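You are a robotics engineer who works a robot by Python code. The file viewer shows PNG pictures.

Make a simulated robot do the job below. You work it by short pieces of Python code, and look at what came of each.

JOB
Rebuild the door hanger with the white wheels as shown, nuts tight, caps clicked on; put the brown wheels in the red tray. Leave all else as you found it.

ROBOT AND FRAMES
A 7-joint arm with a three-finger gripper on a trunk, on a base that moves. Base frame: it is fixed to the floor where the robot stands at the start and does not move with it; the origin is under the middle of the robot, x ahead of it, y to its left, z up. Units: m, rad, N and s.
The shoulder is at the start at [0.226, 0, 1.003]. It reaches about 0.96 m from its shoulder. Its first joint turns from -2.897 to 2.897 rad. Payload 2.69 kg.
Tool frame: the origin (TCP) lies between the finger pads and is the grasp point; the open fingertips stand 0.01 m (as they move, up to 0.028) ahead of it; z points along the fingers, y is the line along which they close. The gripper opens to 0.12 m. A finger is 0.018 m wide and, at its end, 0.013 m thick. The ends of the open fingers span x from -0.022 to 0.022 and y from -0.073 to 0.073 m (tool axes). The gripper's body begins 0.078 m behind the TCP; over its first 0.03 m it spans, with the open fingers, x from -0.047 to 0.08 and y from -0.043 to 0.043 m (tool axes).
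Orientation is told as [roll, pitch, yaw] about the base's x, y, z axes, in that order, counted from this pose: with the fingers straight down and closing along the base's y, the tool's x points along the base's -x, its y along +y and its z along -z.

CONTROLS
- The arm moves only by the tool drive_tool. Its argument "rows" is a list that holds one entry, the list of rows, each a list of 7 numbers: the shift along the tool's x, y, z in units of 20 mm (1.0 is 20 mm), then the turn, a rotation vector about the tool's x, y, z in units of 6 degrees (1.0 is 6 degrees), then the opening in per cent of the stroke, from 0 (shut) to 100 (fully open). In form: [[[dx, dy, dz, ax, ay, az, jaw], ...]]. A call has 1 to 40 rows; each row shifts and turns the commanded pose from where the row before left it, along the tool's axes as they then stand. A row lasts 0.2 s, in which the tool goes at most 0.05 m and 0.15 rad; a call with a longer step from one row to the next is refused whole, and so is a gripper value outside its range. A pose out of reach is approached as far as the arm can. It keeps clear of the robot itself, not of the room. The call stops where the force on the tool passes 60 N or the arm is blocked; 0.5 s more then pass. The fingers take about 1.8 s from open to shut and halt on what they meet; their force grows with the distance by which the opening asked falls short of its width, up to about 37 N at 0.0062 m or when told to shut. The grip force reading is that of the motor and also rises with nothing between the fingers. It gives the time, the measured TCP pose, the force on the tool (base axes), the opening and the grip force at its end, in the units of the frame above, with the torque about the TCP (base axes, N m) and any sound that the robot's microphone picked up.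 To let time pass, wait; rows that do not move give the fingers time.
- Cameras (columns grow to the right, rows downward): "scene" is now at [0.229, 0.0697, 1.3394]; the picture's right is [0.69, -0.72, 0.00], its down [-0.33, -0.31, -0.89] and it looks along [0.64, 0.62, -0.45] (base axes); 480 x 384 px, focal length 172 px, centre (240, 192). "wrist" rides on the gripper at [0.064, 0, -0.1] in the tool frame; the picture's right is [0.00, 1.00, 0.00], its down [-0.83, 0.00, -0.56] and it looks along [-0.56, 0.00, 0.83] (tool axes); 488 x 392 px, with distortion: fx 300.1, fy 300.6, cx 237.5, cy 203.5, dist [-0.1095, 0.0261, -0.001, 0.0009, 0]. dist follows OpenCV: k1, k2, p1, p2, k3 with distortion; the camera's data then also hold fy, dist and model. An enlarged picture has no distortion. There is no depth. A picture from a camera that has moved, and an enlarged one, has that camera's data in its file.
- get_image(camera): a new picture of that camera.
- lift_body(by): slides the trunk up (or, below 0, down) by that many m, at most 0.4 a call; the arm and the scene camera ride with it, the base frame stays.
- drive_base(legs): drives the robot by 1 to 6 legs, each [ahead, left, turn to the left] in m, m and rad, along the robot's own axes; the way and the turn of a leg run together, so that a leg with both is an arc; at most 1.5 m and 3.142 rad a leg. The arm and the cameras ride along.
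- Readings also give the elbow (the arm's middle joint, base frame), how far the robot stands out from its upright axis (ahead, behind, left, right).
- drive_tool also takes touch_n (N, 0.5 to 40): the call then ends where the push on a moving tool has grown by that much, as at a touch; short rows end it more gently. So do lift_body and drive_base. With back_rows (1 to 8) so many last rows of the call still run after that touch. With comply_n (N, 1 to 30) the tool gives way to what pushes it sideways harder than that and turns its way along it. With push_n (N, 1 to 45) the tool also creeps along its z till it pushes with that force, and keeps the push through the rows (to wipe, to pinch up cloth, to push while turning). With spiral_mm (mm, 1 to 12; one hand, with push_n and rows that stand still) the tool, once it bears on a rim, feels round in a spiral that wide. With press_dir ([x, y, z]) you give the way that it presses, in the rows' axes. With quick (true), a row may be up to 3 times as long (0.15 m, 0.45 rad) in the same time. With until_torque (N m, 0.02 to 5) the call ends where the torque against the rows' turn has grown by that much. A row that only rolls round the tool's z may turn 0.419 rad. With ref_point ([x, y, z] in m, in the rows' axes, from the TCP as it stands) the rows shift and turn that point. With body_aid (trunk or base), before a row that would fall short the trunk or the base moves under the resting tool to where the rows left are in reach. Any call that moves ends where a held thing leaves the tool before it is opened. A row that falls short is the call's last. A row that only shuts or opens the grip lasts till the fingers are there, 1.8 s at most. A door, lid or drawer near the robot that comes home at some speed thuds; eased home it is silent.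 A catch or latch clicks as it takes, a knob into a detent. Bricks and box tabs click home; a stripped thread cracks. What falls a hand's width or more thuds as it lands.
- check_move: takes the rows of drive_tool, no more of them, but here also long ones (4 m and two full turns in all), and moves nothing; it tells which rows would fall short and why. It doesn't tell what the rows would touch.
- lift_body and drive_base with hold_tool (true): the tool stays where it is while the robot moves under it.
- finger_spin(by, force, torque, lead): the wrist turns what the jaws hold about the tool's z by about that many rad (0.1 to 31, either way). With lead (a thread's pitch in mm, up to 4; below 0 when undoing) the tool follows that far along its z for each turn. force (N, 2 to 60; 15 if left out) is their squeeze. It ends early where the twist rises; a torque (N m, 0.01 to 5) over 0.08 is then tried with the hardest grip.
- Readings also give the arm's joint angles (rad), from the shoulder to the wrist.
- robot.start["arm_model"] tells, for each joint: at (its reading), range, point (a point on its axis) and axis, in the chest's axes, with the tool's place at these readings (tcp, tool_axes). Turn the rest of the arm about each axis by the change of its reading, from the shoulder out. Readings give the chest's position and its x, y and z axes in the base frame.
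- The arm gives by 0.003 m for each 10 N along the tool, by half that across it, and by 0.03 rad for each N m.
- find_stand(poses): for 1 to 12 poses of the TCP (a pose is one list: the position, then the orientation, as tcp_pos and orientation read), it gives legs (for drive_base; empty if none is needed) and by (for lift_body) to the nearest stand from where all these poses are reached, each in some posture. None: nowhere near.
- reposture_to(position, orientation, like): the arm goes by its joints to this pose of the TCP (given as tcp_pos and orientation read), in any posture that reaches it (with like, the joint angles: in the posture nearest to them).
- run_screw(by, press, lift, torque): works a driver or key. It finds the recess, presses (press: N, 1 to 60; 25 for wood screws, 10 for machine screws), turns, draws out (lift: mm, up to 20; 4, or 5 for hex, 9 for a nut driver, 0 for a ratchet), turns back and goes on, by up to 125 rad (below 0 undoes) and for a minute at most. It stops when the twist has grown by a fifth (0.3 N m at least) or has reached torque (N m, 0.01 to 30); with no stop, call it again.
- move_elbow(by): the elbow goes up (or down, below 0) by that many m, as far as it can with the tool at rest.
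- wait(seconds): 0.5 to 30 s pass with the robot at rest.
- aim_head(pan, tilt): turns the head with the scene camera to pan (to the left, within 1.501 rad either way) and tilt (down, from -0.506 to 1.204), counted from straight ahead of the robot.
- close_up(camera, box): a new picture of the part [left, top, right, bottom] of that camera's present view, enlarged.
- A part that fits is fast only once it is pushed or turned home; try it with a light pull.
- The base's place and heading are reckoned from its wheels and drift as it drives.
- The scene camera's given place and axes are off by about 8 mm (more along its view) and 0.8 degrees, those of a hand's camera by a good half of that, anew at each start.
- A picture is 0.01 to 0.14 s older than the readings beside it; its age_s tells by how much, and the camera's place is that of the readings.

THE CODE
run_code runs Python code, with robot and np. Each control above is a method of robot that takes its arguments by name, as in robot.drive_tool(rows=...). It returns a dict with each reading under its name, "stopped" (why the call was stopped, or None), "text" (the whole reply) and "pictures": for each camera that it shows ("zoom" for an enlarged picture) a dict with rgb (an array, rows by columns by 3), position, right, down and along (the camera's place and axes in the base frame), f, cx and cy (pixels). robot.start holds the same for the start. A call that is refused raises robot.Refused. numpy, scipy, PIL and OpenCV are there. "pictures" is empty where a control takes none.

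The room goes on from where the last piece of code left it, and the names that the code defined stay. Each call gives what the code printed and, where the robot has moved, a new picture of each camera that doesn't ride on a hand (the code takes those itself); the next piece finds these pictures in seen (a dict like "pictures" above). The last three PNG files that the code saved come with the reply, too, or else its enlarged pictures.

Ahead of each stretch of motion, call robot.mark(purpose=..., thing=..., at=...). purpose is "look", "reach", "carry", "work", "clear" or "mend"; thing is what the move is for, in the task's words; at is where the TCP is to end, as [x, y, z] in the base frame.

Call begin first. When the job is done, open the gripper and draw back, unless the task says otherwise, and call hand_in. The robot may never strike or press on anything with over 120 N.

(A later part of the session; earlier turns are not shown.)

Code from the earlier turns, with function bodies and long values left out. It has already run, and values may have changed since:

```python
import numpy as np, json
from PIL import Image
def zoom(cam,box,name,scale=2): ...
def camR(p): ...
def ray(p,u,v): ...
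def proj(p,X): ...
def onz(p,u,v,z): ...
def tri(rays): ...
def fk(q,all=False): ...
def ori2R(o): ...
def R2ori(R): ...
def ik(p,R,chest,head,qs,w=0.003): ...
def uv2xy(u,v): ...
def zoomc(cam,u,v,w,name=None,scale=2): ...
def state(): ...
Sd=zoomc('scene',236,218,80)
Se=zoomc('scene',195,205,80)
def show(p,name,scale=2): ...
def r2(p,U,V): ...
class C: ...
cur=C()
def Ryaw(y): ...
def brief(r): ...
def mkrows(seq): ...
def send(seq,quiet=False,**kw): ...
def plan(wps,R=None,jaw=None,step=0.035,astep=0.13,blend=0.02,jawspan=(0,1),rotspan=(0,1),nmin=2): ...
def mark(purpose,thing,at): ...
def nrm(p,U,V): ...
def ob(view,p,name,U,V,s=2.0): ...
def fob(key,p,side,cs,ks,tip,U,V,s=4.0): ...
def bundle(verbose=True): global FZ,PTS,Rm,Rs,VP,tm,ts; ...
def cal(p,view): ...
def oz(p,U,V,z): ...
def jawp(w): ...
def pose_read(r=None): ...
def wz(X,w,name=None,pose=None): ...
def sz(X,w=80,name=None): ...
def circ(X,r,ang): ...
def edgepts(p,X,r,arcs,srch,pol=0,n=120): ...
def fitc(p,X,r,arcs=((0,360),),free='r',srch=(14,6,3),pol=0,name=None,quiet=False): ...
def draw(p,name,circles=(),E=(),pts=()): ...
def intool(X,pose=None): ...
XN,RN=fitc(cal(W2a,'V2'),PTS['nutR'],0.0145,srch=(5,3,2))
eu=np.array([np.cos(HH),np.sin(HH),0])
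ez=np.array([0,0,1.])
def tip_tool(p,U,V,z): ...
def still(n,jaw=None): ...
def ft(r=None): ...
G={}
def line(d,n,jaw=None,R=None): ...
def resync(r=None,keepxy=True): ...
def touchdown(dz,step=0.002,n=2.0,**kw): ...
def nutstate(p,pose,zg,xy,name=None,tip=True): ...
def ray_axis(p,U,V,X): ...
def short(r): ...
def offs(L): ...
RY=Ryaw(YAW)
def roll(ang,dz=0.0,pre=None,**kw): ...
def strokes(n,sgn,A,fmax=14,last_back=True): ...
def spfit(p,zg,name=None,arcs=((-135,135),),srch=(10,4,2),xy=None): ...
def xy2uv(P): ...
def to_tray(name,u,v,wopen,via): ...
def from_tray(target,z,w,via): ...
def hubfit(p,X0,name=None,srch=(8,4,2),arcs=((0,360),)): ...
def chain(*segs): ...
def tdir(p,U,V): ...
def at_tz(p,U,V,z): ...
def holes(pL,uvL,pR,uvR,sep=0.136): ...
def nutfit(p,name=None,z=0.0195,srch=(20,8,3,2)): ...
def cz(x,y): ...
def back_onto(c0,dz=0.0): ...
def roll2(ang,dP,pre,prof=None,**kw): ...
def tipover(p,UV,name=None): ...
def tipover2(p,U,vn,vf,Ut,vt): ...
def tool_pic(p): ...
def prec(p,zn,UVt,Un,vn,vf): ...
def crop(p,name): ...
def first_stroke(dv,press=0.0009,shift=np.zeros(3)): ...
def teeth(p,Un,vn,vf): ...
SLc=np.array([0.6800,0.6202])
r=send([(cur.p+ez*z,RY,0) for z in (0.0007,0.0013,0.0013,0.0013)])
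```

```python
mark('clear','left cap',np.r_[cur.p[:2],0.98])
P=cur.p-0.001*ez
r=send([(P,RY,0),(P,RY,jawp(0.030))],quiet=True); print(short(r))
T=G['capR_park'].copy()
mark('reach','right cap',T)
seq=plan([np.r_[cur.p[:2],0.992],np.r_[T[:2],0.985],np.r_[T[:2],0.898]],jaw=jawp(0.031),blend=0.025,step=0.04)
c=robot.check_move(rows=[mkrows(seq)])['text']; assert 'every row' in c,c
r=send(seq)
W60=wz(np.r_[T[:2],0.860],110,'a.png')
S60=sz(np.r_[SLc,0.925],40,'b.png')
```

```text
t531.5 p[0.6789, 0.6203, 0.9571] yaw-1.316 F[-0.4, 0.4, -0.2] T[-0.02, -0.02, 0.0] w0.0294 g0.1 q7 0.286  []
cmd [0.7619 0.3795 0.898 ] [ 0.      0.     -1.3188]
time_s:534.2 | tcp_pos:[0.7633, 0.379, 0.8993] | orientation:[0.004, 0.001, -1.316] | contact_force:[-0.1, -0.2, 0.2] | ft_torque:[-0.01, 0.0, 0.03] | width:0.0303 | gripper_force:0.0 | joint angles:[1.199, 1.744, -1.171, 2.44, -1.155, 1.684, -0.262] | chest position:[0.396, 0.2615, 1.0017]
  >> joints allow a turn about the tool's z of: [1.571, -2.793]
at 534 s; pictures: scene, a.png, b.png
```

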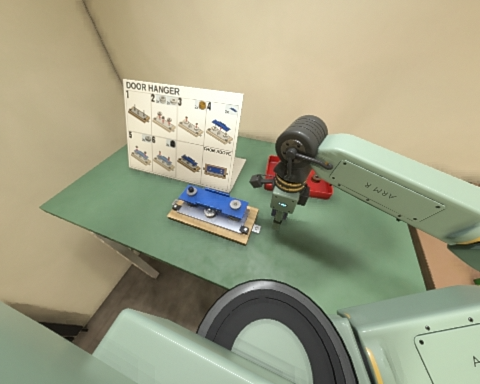

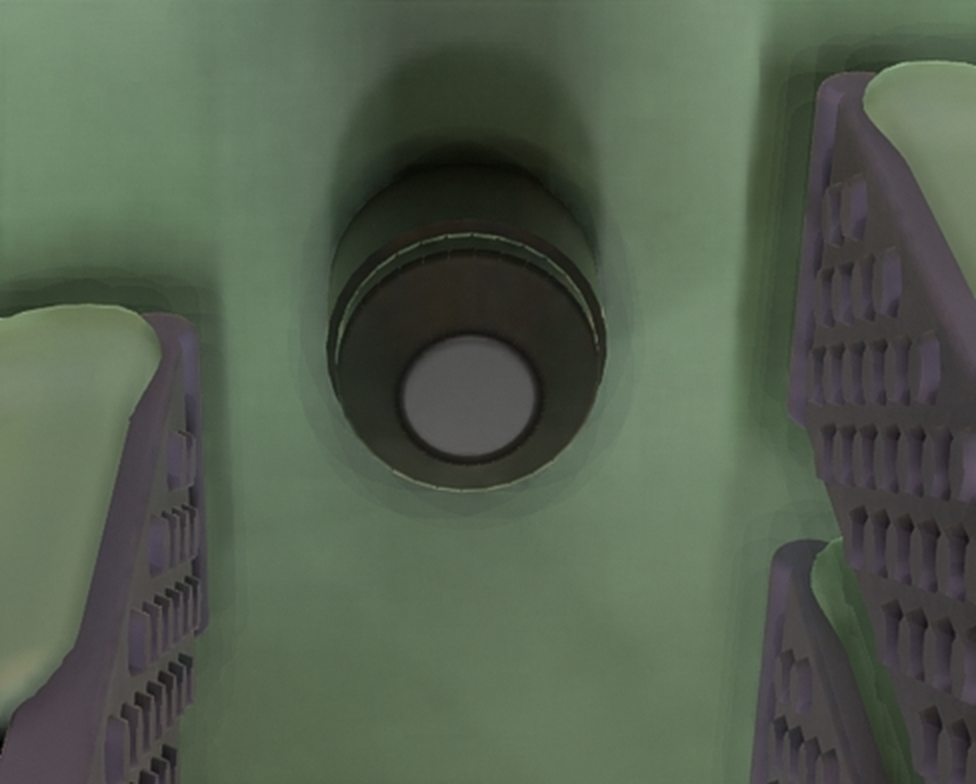

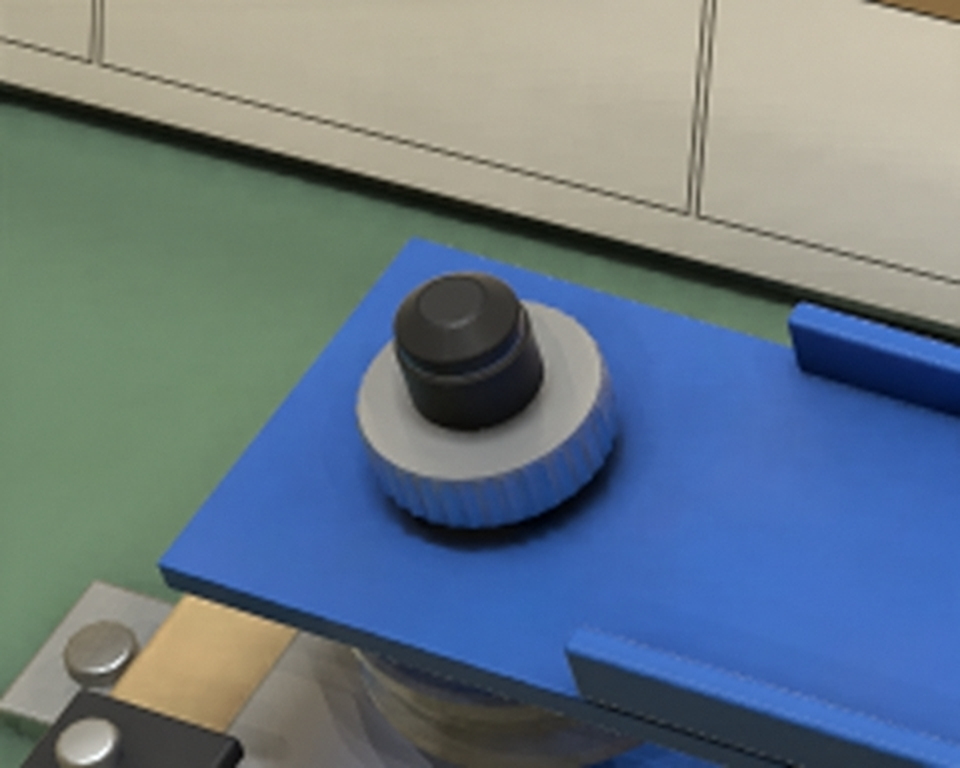

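```python
Xc,rc=fitc(W60,oz(W60,470,398,0.8618),0.00417,free='r',srch=(2,1.5),pol=1); print(intool(Xc)*1000)
P=Xc-RY@np.array([-0.0002,0.0006,0.0158])
r=send(plan([P],jaw=jawp(0.028),step=0.01)+[(P,RY,jawp(0.028))],quiet=True); print(short(r))
W61=wz(cur.p-ez*0.022,110,'c.png')
Xc,rc=fitc(W61,Xc,0.00417,free='r',srch=(10,4,2),pol=1); d=intool(Xc); print(d*1000)
assert abs(2*rc-0.00834)<0.0003
P=cur.p+cur.R@np.r_[np.clip((d[:2]-[-0.0002,0.0006])*0.8,-0.0015,0.0015),0]
r=send([(P,RY,jawp(0.021)),(P,RY,0)],quiet=True); print(short(r))
assert abs(r['width']-0.0149)<0.001
SRc=np.array([0.7140,0.4882])
mark('carry','right cap',np.r_[SRc,0.955])
seq=plan([np.r_[cur.p[:2],0.988],np.r_[SRc-0.0006*eu[:2],0.988]],blend=0.035,step=0.035)
r=send(seq)
W62=wz(cur.p-ez*0.022,110,'b.png')
W63=wz(np.r_[SRc,0.925],110,'a.png')
```

```text
fit [760.73 379.88 861.8 ] dia 8.32 n 120 inl 120 med 0.027
[ 0.698  -1.0074 36.2   ]
t535.3 p[0.7598, 0.38, 0.878] yaw-1.316 F[-0.5, -0.5, -0.3] T[0.01, 0.0, 0.02] w0.0286 g0.1 q7 -0.25  []
fit [760.71 379.75 861.8 ] dia 8.34 n 120 inl 119 med 0.026
[-0.3238  0.5451 15.8   ]
t536.5 p[0.7598, 0.3801, 0.8779] yaw-1.316 F[0.6, -0.1, 0.3] T[-0.02, 0.03, 0.01] w0.0146 g34.8 q7 -0.25  []
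cmd [0.7134 0.4881 0.988 ] [ 0.      0.     -1.3188]
time_s:538.6 | tcp_pos:[0.7129, 0.4875, 0.9889] | orientation:[0.004, -0.001, -1.316] | contact_force:[0.1, -1.0, -0.5] | ft_torque:[0.01, 0.02, -0.02] | width:0.0146 | gripper_force:36.8 | joint angles:[0.838, 1.979, -1.03, 2.26, -0.916, 1.684, 0.014] | chest position:[0.3961, 0.2615, 1.0014]
  >> joints allow a turn about the tool's z of: [3.142, -3.142]
at 539 s; pictures: scene, c.png, b.png, a.png
```

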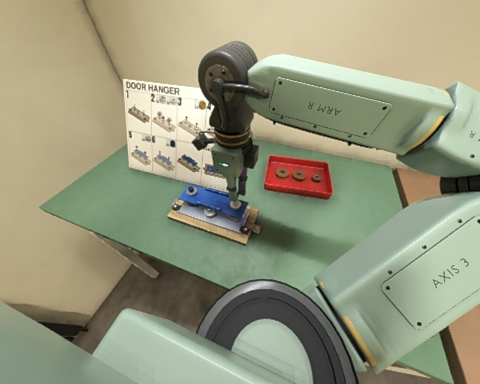

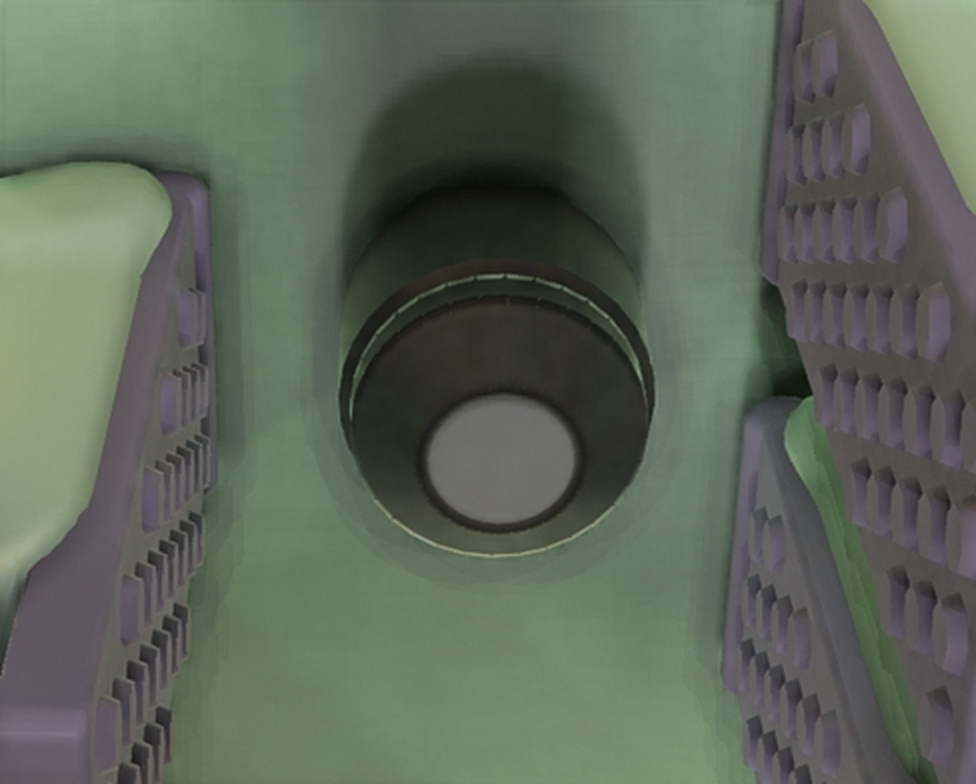

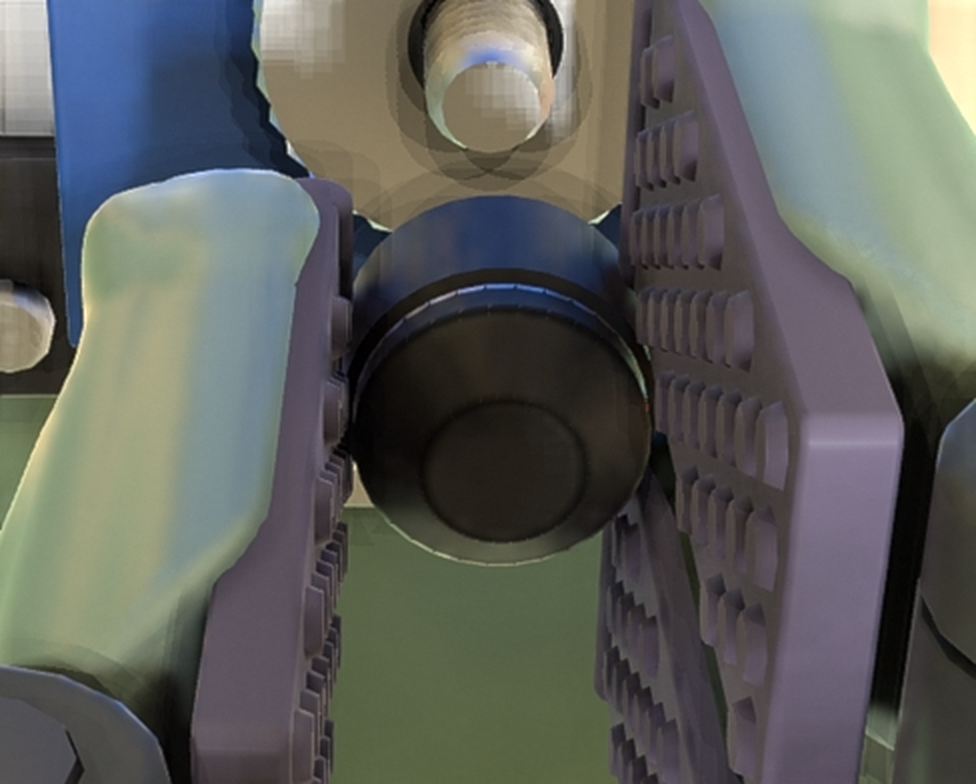

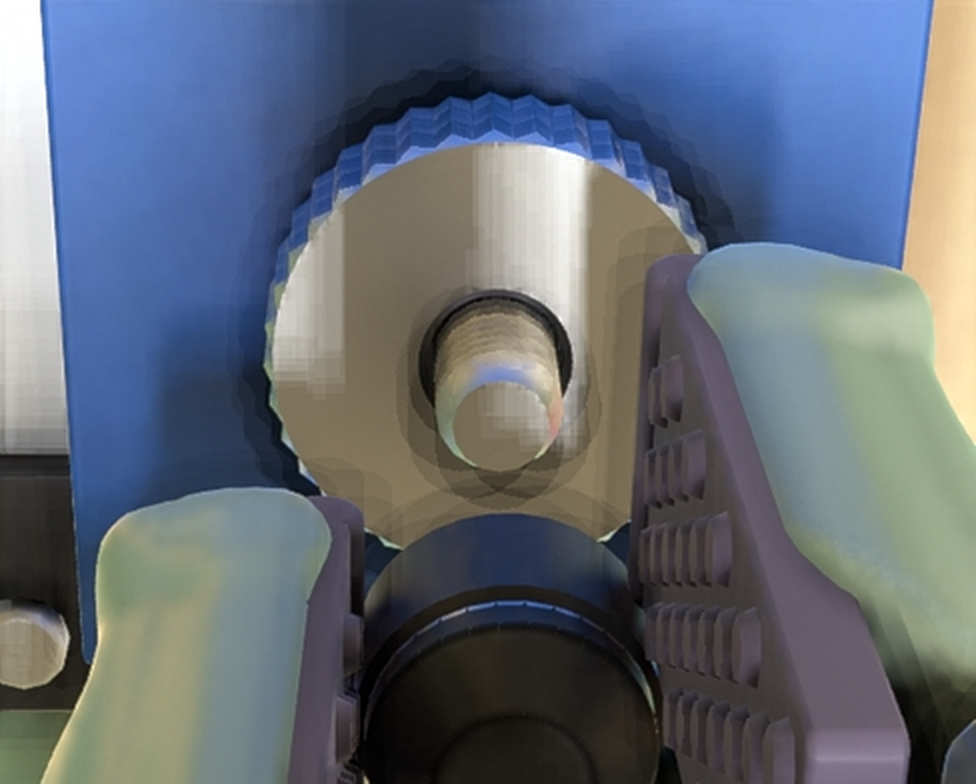

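```python
Xn,rn=fitc(W63,oz(W63,496,360,0.9233),RN,arcs=[(-60,120)],free='z',srch=(4,2)); dn=intool(Xn); print('nut',dn*1000)
Xb,rb=fitc(W63,oz(W63,496,362,0.9233),0.005,arcs=[(-100,100)],free='r',srch=(3,2),pol=1); db=intool(Xb); print('bore',db*1000)
Xt,rt=fitc(W63,oz(W63,501,425,0.9333),0.00297,free='r',srch=(2,1.5)); dt=intool(Xt); print('tip',dt*1000)
tg=np.array([-0.0001,0.00062])
m=np.median([dn[:2],db[:2],dt[:2]],axis=0)
P=cur.p+cur.R@np.r_[m-tg,0]
r=send(plan([np.r_[P[:2],0.9670]],step=0.008),quiet=True); print(short(r))
W64=wz(np.r_[SRc,0.925],110)
Xb,rb=fitc(W64,np.r_[(cur.p+cur.R@np.r_[tg,0])[:2],0.9233],0.005,arcs=[(-80,80)],free='',srch=(8,4,2),pol=1,name='a.png'); db=intool(Xb); print('bore',db*1000)
Xn,rn=fitc(W64,Xb,RN,arcs=[(-30,75)],free='',srch=(5,3,2)); dn=intool(Xn); print('nut',dn*1000)
c=db[:2]-tg; print(c*1000); assert np.linalg.norm(c)<0.0015 and np.abs(dn-db).max()<0.0005
P=cur.p+cur.R@np.r_[c*0.8,0]
seq=[(P-ez*z,RY,0) for z in np.cumsum([0.0005]+[0.0015]*10)]
r=send(seq,touch_n=5)
if r['stopped']: resync(r)
W65=wz(np.r_[SRc,0.925],110,'b.png')
```

```text
fit [713.86 489.88 923.36] dia 28.98 n 36 inl 29 med 0.074
nut [ 1.661   0.8807 64.6385]
fit [714.18 489.85 923.3 ] dia 9.93 n 59 inl 59 med 0.002
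bore [ 1.5576  1.1839 64.7   ]
fit [714.23 489.79 933.3 ] dia 5.9 n 106 inl 106 med 0.03
tip [ 1.4811  1.2199 54.7   ]
t539.8 p[0.7148, 0.4903, 0.9674] yaw-1.316 F[0.5, 0.7, -0.5] T[0.01, -0.02, 0.0] w0.0146 g36.5 q7 0.024  []
fit [714.09 488.72 923.3 ] dia 10.0 n 35 inl 29 med 0.059
bore [-1.1725  0.2575 43.7   ]
fit [713.6  488.63 923.3 ] dia 28.98 n 32 inl 32 med 0.014
nut [-1.1364 -0.244  43.7   ]
[-1.0725 -0.3625]
Traceback (most recent call last):
  File "code118", line 12, in <module>
    c=db[:2]-tg; print(c*1000); assert np.linalg.norm(c)<0.0015 and np.abs(dn-db).max()<0.0005
                                       ^^^^^^^^^^^^^^^^^^^^^^^^^^^^^^^^^^^^^^^^^^^^^^^^^^^^^^^
AssertionError
at 540 s; pictures: scene, a.png
```

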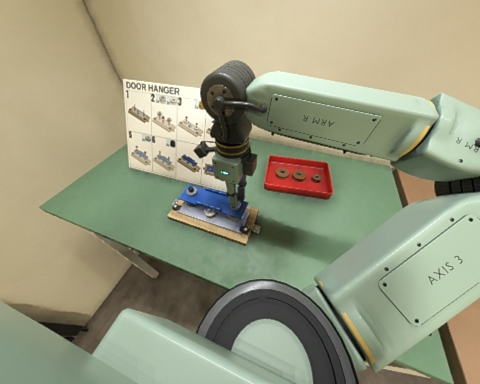

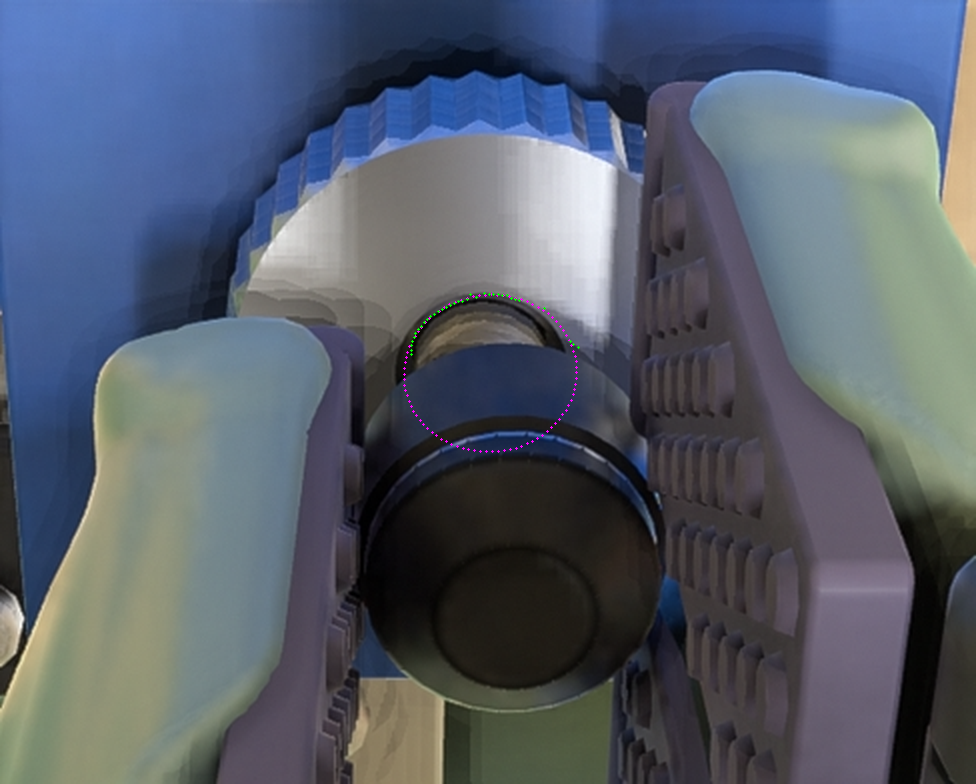

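```python
c=dn[:2]-tg; print(c*1000)
P=cur.p+cur.R@np.r_[c*0.85,0]
seq=[(P-ez*z,RY,0) for z in np.cumsum([0.0002,0.0008]+[0.0015]*10)]
r=send(seq,touch_n=5)
if r['stopped']: resync(r)
W65=wz(np.r_[SRc,0.925],110,'a.png')
```

```text
[-1.0364 -0.864 ]
cmd [0.7131 0.4888 0.951 ] [ 0.      0.     -1.3188]
time_s:542.6 | tcp_pos:[0.7134, 0.4871, 0.9557] | orientation:[0.004, -0.001, -1.316] | contact_force:[-0.6, 0.5, 0.6] | ft_torque:[0.0, 0.01, 0.03] | width:0.0146 | gripper_force:36.6 | joint angles:[0.833, 1.95, -1.101, 2.316, -0.981, 1.627, 0.031] | chest position:[0.396, 0.2615, 1.0014]
  >> joints allow a turn about the tool's z of: [2.967, -3.142]
  >> stopped in row 12: the force on the tool changed by as much as was asked; the commanded pose now lies on the row's line, as far along as the tool got
  STOPPED: stopped in row 12: the force on the tool changed by as much as was asked; the commanded pose now lies on the row's line, as far along as the tool got
at 543 s; pictures: scene, a.png
```

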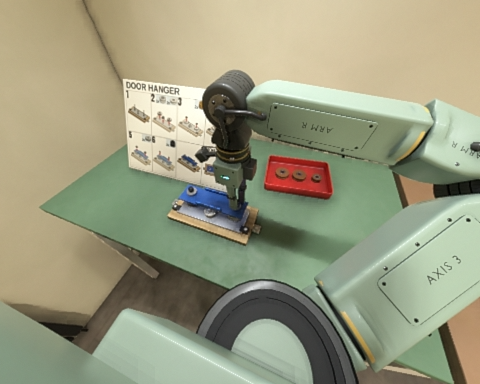

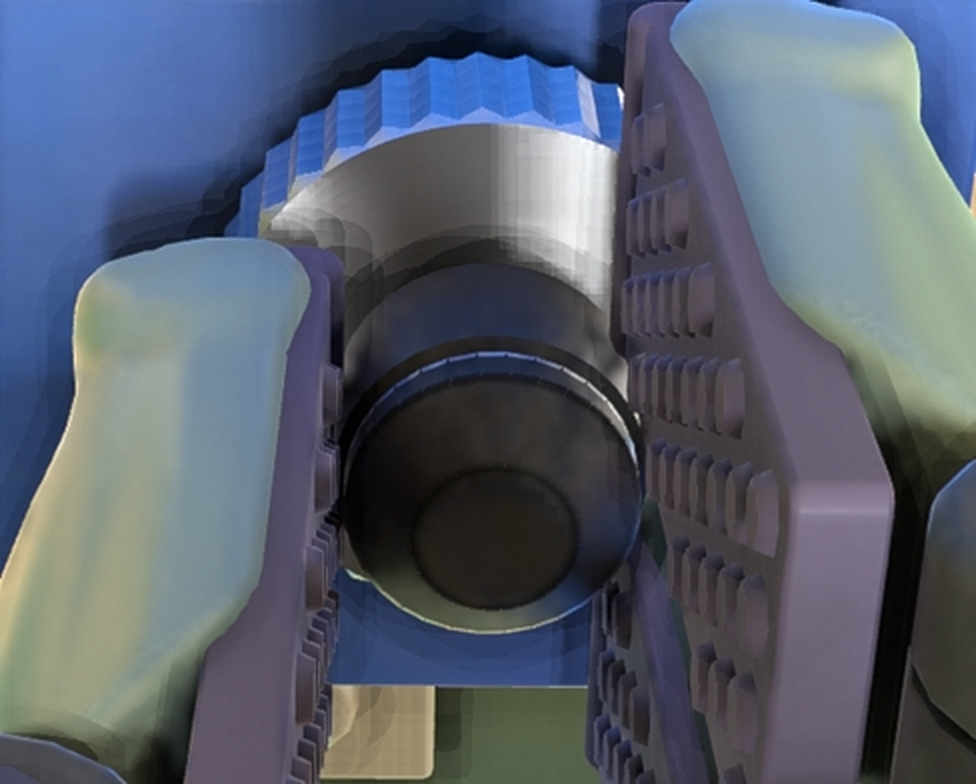

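```python
mark('work','right cap',np.r_[cur.p[:2],0.9545])
z0=cur.p[2]
r=send(line(-0.010*ez,10),touch_n=26)
if r['stopped']: resync(r)
W66=wz(np.r_[SRc,0.925],110,'b.png')
assert 'snap' in r['text'] or 'click' in r['text']
P=cur.p.copy()
r=send([(np.r_[P[:2],z],RY,0) for z in (P[2]+(z0-P[2])*0.4,P[2]+(z0-P[2])*0.8,z0-0.0003,z0+0.0002,z0+0.0002,z0+0.0002)])
W67=wz(np.r_[SRc,0.925],110,'a.png')
```

```text
cmd [0.7131 0.4888 0.9457] [ 0.      0.     -1.3188]
time_s:544.9 | tcp_pos:[0.7134, 0.4879, 0.9554] | orientation:[0.006, 0.003, -1.318] | contact_force:[0.0, 1.4, 23.1] | ft_torque:[0.03, 0.02, 0.0] | width:0.0146 | gripper_force:36.8 | joint angles:[0.834, 1.948, -1.107, 2.32, -0.988, 1.623, 0.031] | chest position:[0.3941, 0.2596, 1.0031]
  >> joints allow a turn about the tool's z of: [2.967, -3.142]
  >> heard: snap
cmd [0.7131 0.4888 0.9559] [ 0.      0.     -1.3188]
time_s:546.2 | tcp_pos:[0.7134, 0.488, 0.9554] | orientation:[0.0, 0.001, -1.318] | contact_force:[0.3, -0.5, -3.6] | ft_torque:[-0.05, 0.09, -0.04] | width:0.0146 | gripper_force:37.0 | joint angles:[0.833, 1.95, -1.105, 2.316, -0.983, 1.627, 0.031] | chest position:[0.3955, 0.2603, 1.0028]
  >> mean force: [-0.01, 0.12, -3.51]
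  >> joints allow a turn about the tool's z of: [2.967, -3.142]
at 546 s; pictures: scene, b.png, a.png
```

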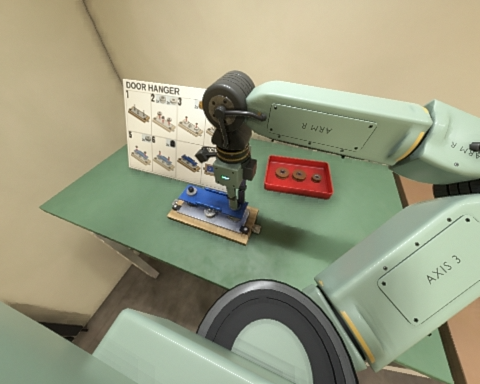

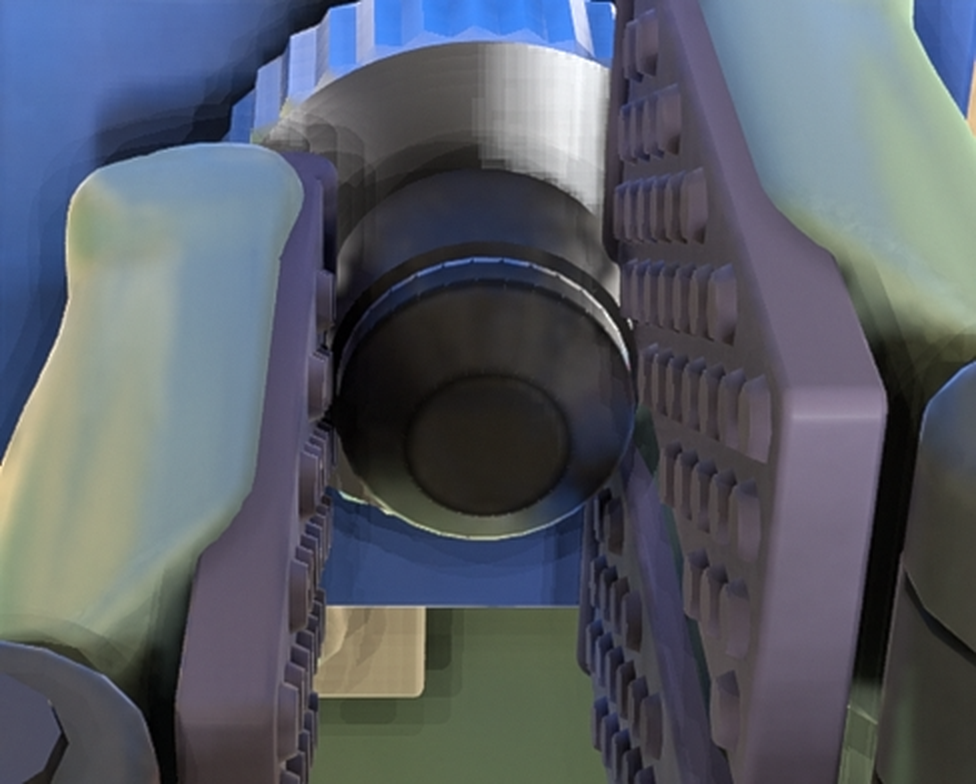

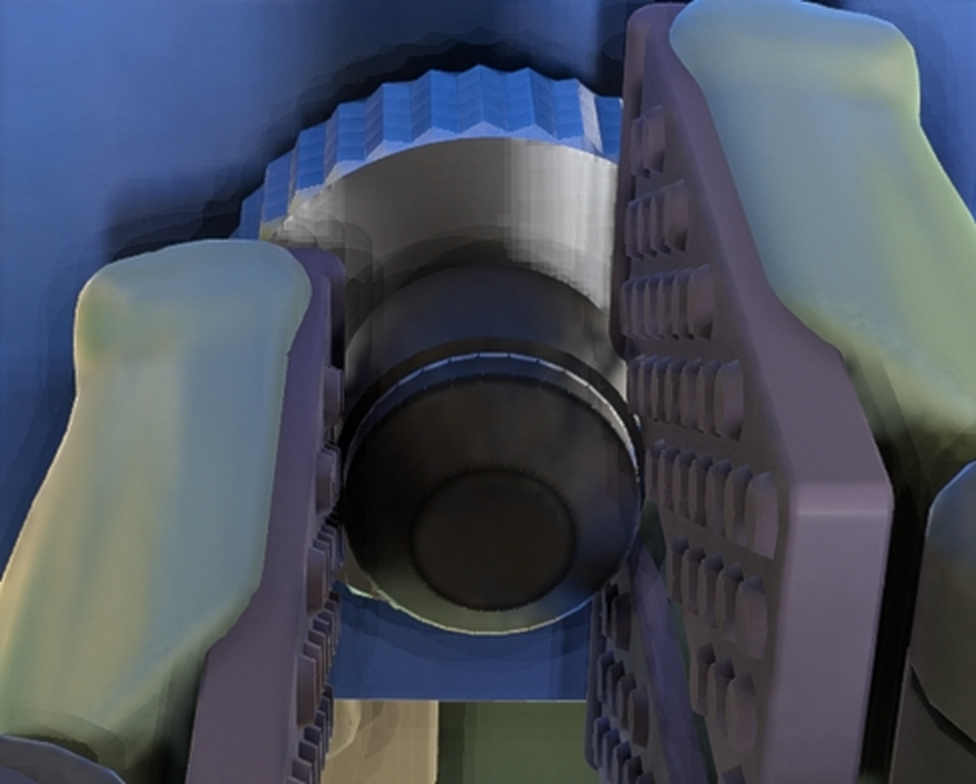

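```python
E=np.r_[uv2xy(0.86,0.08),1.04]
mark('clear','door hanger',E)
P=cur.p-0.0007*ez
r=send([(P,RY,0),(P,RY,jawp(0.032))],quiet=True); print(short(r))
seq=plan([np.r_[cur.p[:2],1.03],E],jaw=100,jawspan=(0.2,0.9),blend=0.035,step=0.035)
c=robot.check_move(rows=[mkrows(seq)])['text']; assert 'every row' in c,c
r=send(seq+[(E,RY,100)]*2)
F1=zoomc('scene',214,211,100,'a.png')
F2=zoomc('scene',299,177,90,'b.png')
F3=zoomc('scene',236,218,80); F4=zoomc('scene',195,205,80)
Image.fromarray(np.vstack([np.hstack([Se['rgb'],Sd['rgb']]),np.hstack([F4['rgb'],F3['rgb']])])).resize((1440,1152),Image.LANCZOS).save('c.png')
```

```text
t547.1 p[0.7133, 0.4895, 0.956] yaw-1.318 F[0.1, -0.7, -0.6] T[0.03, -0.03, 0.02] w0.0317 g0.1 q7 0.031  []
cmd [0.8084 0.3041 1.04  ] [ 0.      0.     -1.3188]
time_s:549.6 | tcp_pos:[0.8079, 0.3039, 1.0408] | orientation:[0.002, 0.003, -1.318] | contact_force:[-0.2, -0.1, 0.1] | ft_torque:[0.01, 0.01, -0.01] | width:0.1198 | gripper_force:0.0 | joint angles:[1.4, 1.932, -0.944, 2.105, -0.915, 1.862, -0.635] | chest position:[0.396, 0.2612, 1.0041]
  >> mean force: [0.3, -0.17, 0.28]
  >> joints allow a turn about the tool's z of: [0.175, -2.443]
at 550 s; pictures: scene, a.png, b.png, c.png
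```

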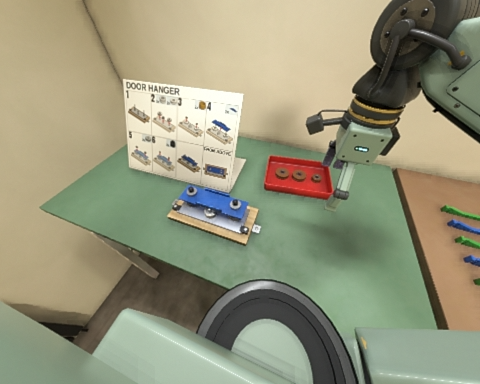

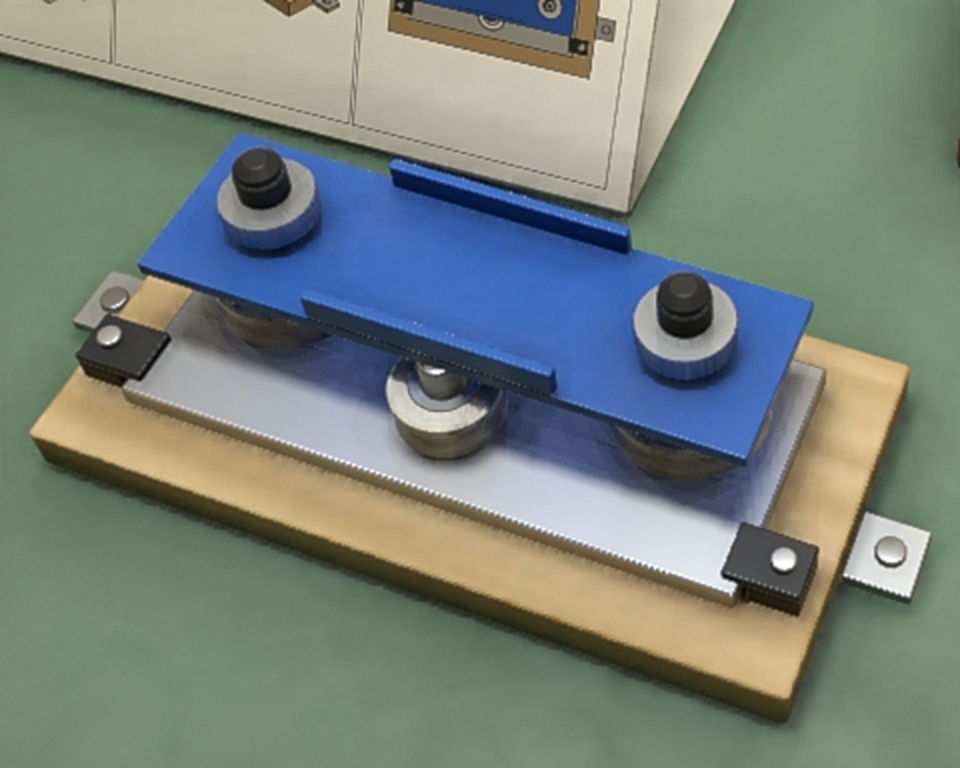

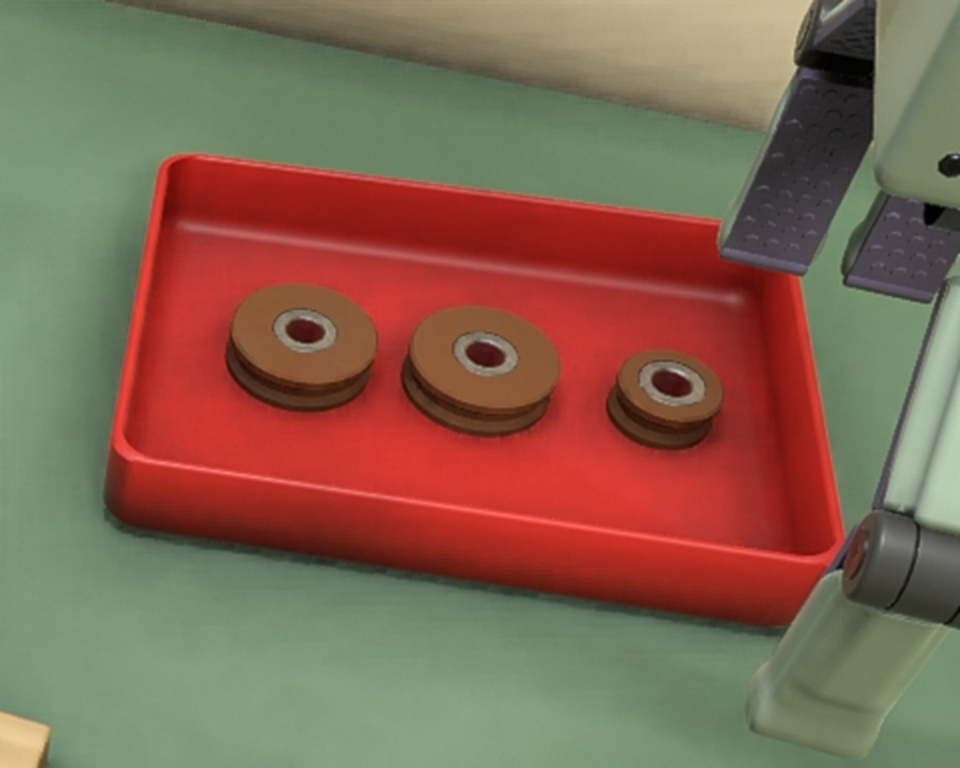

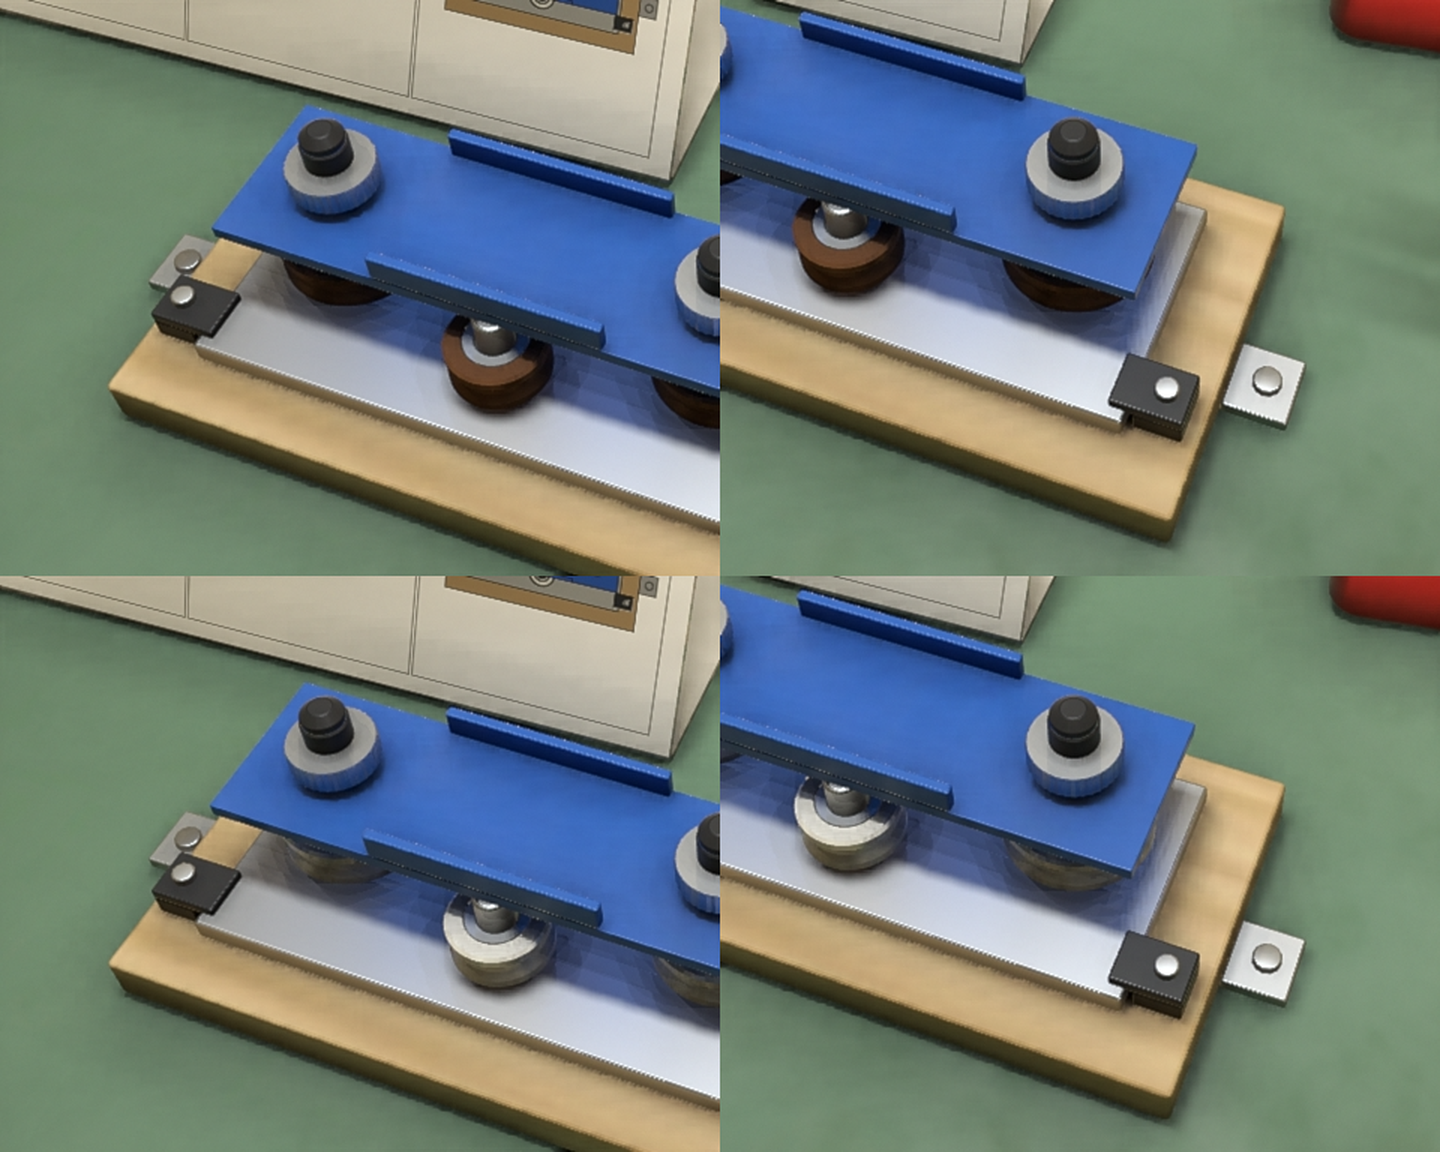

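Request:
hand_in()

```text
Handed in.
```

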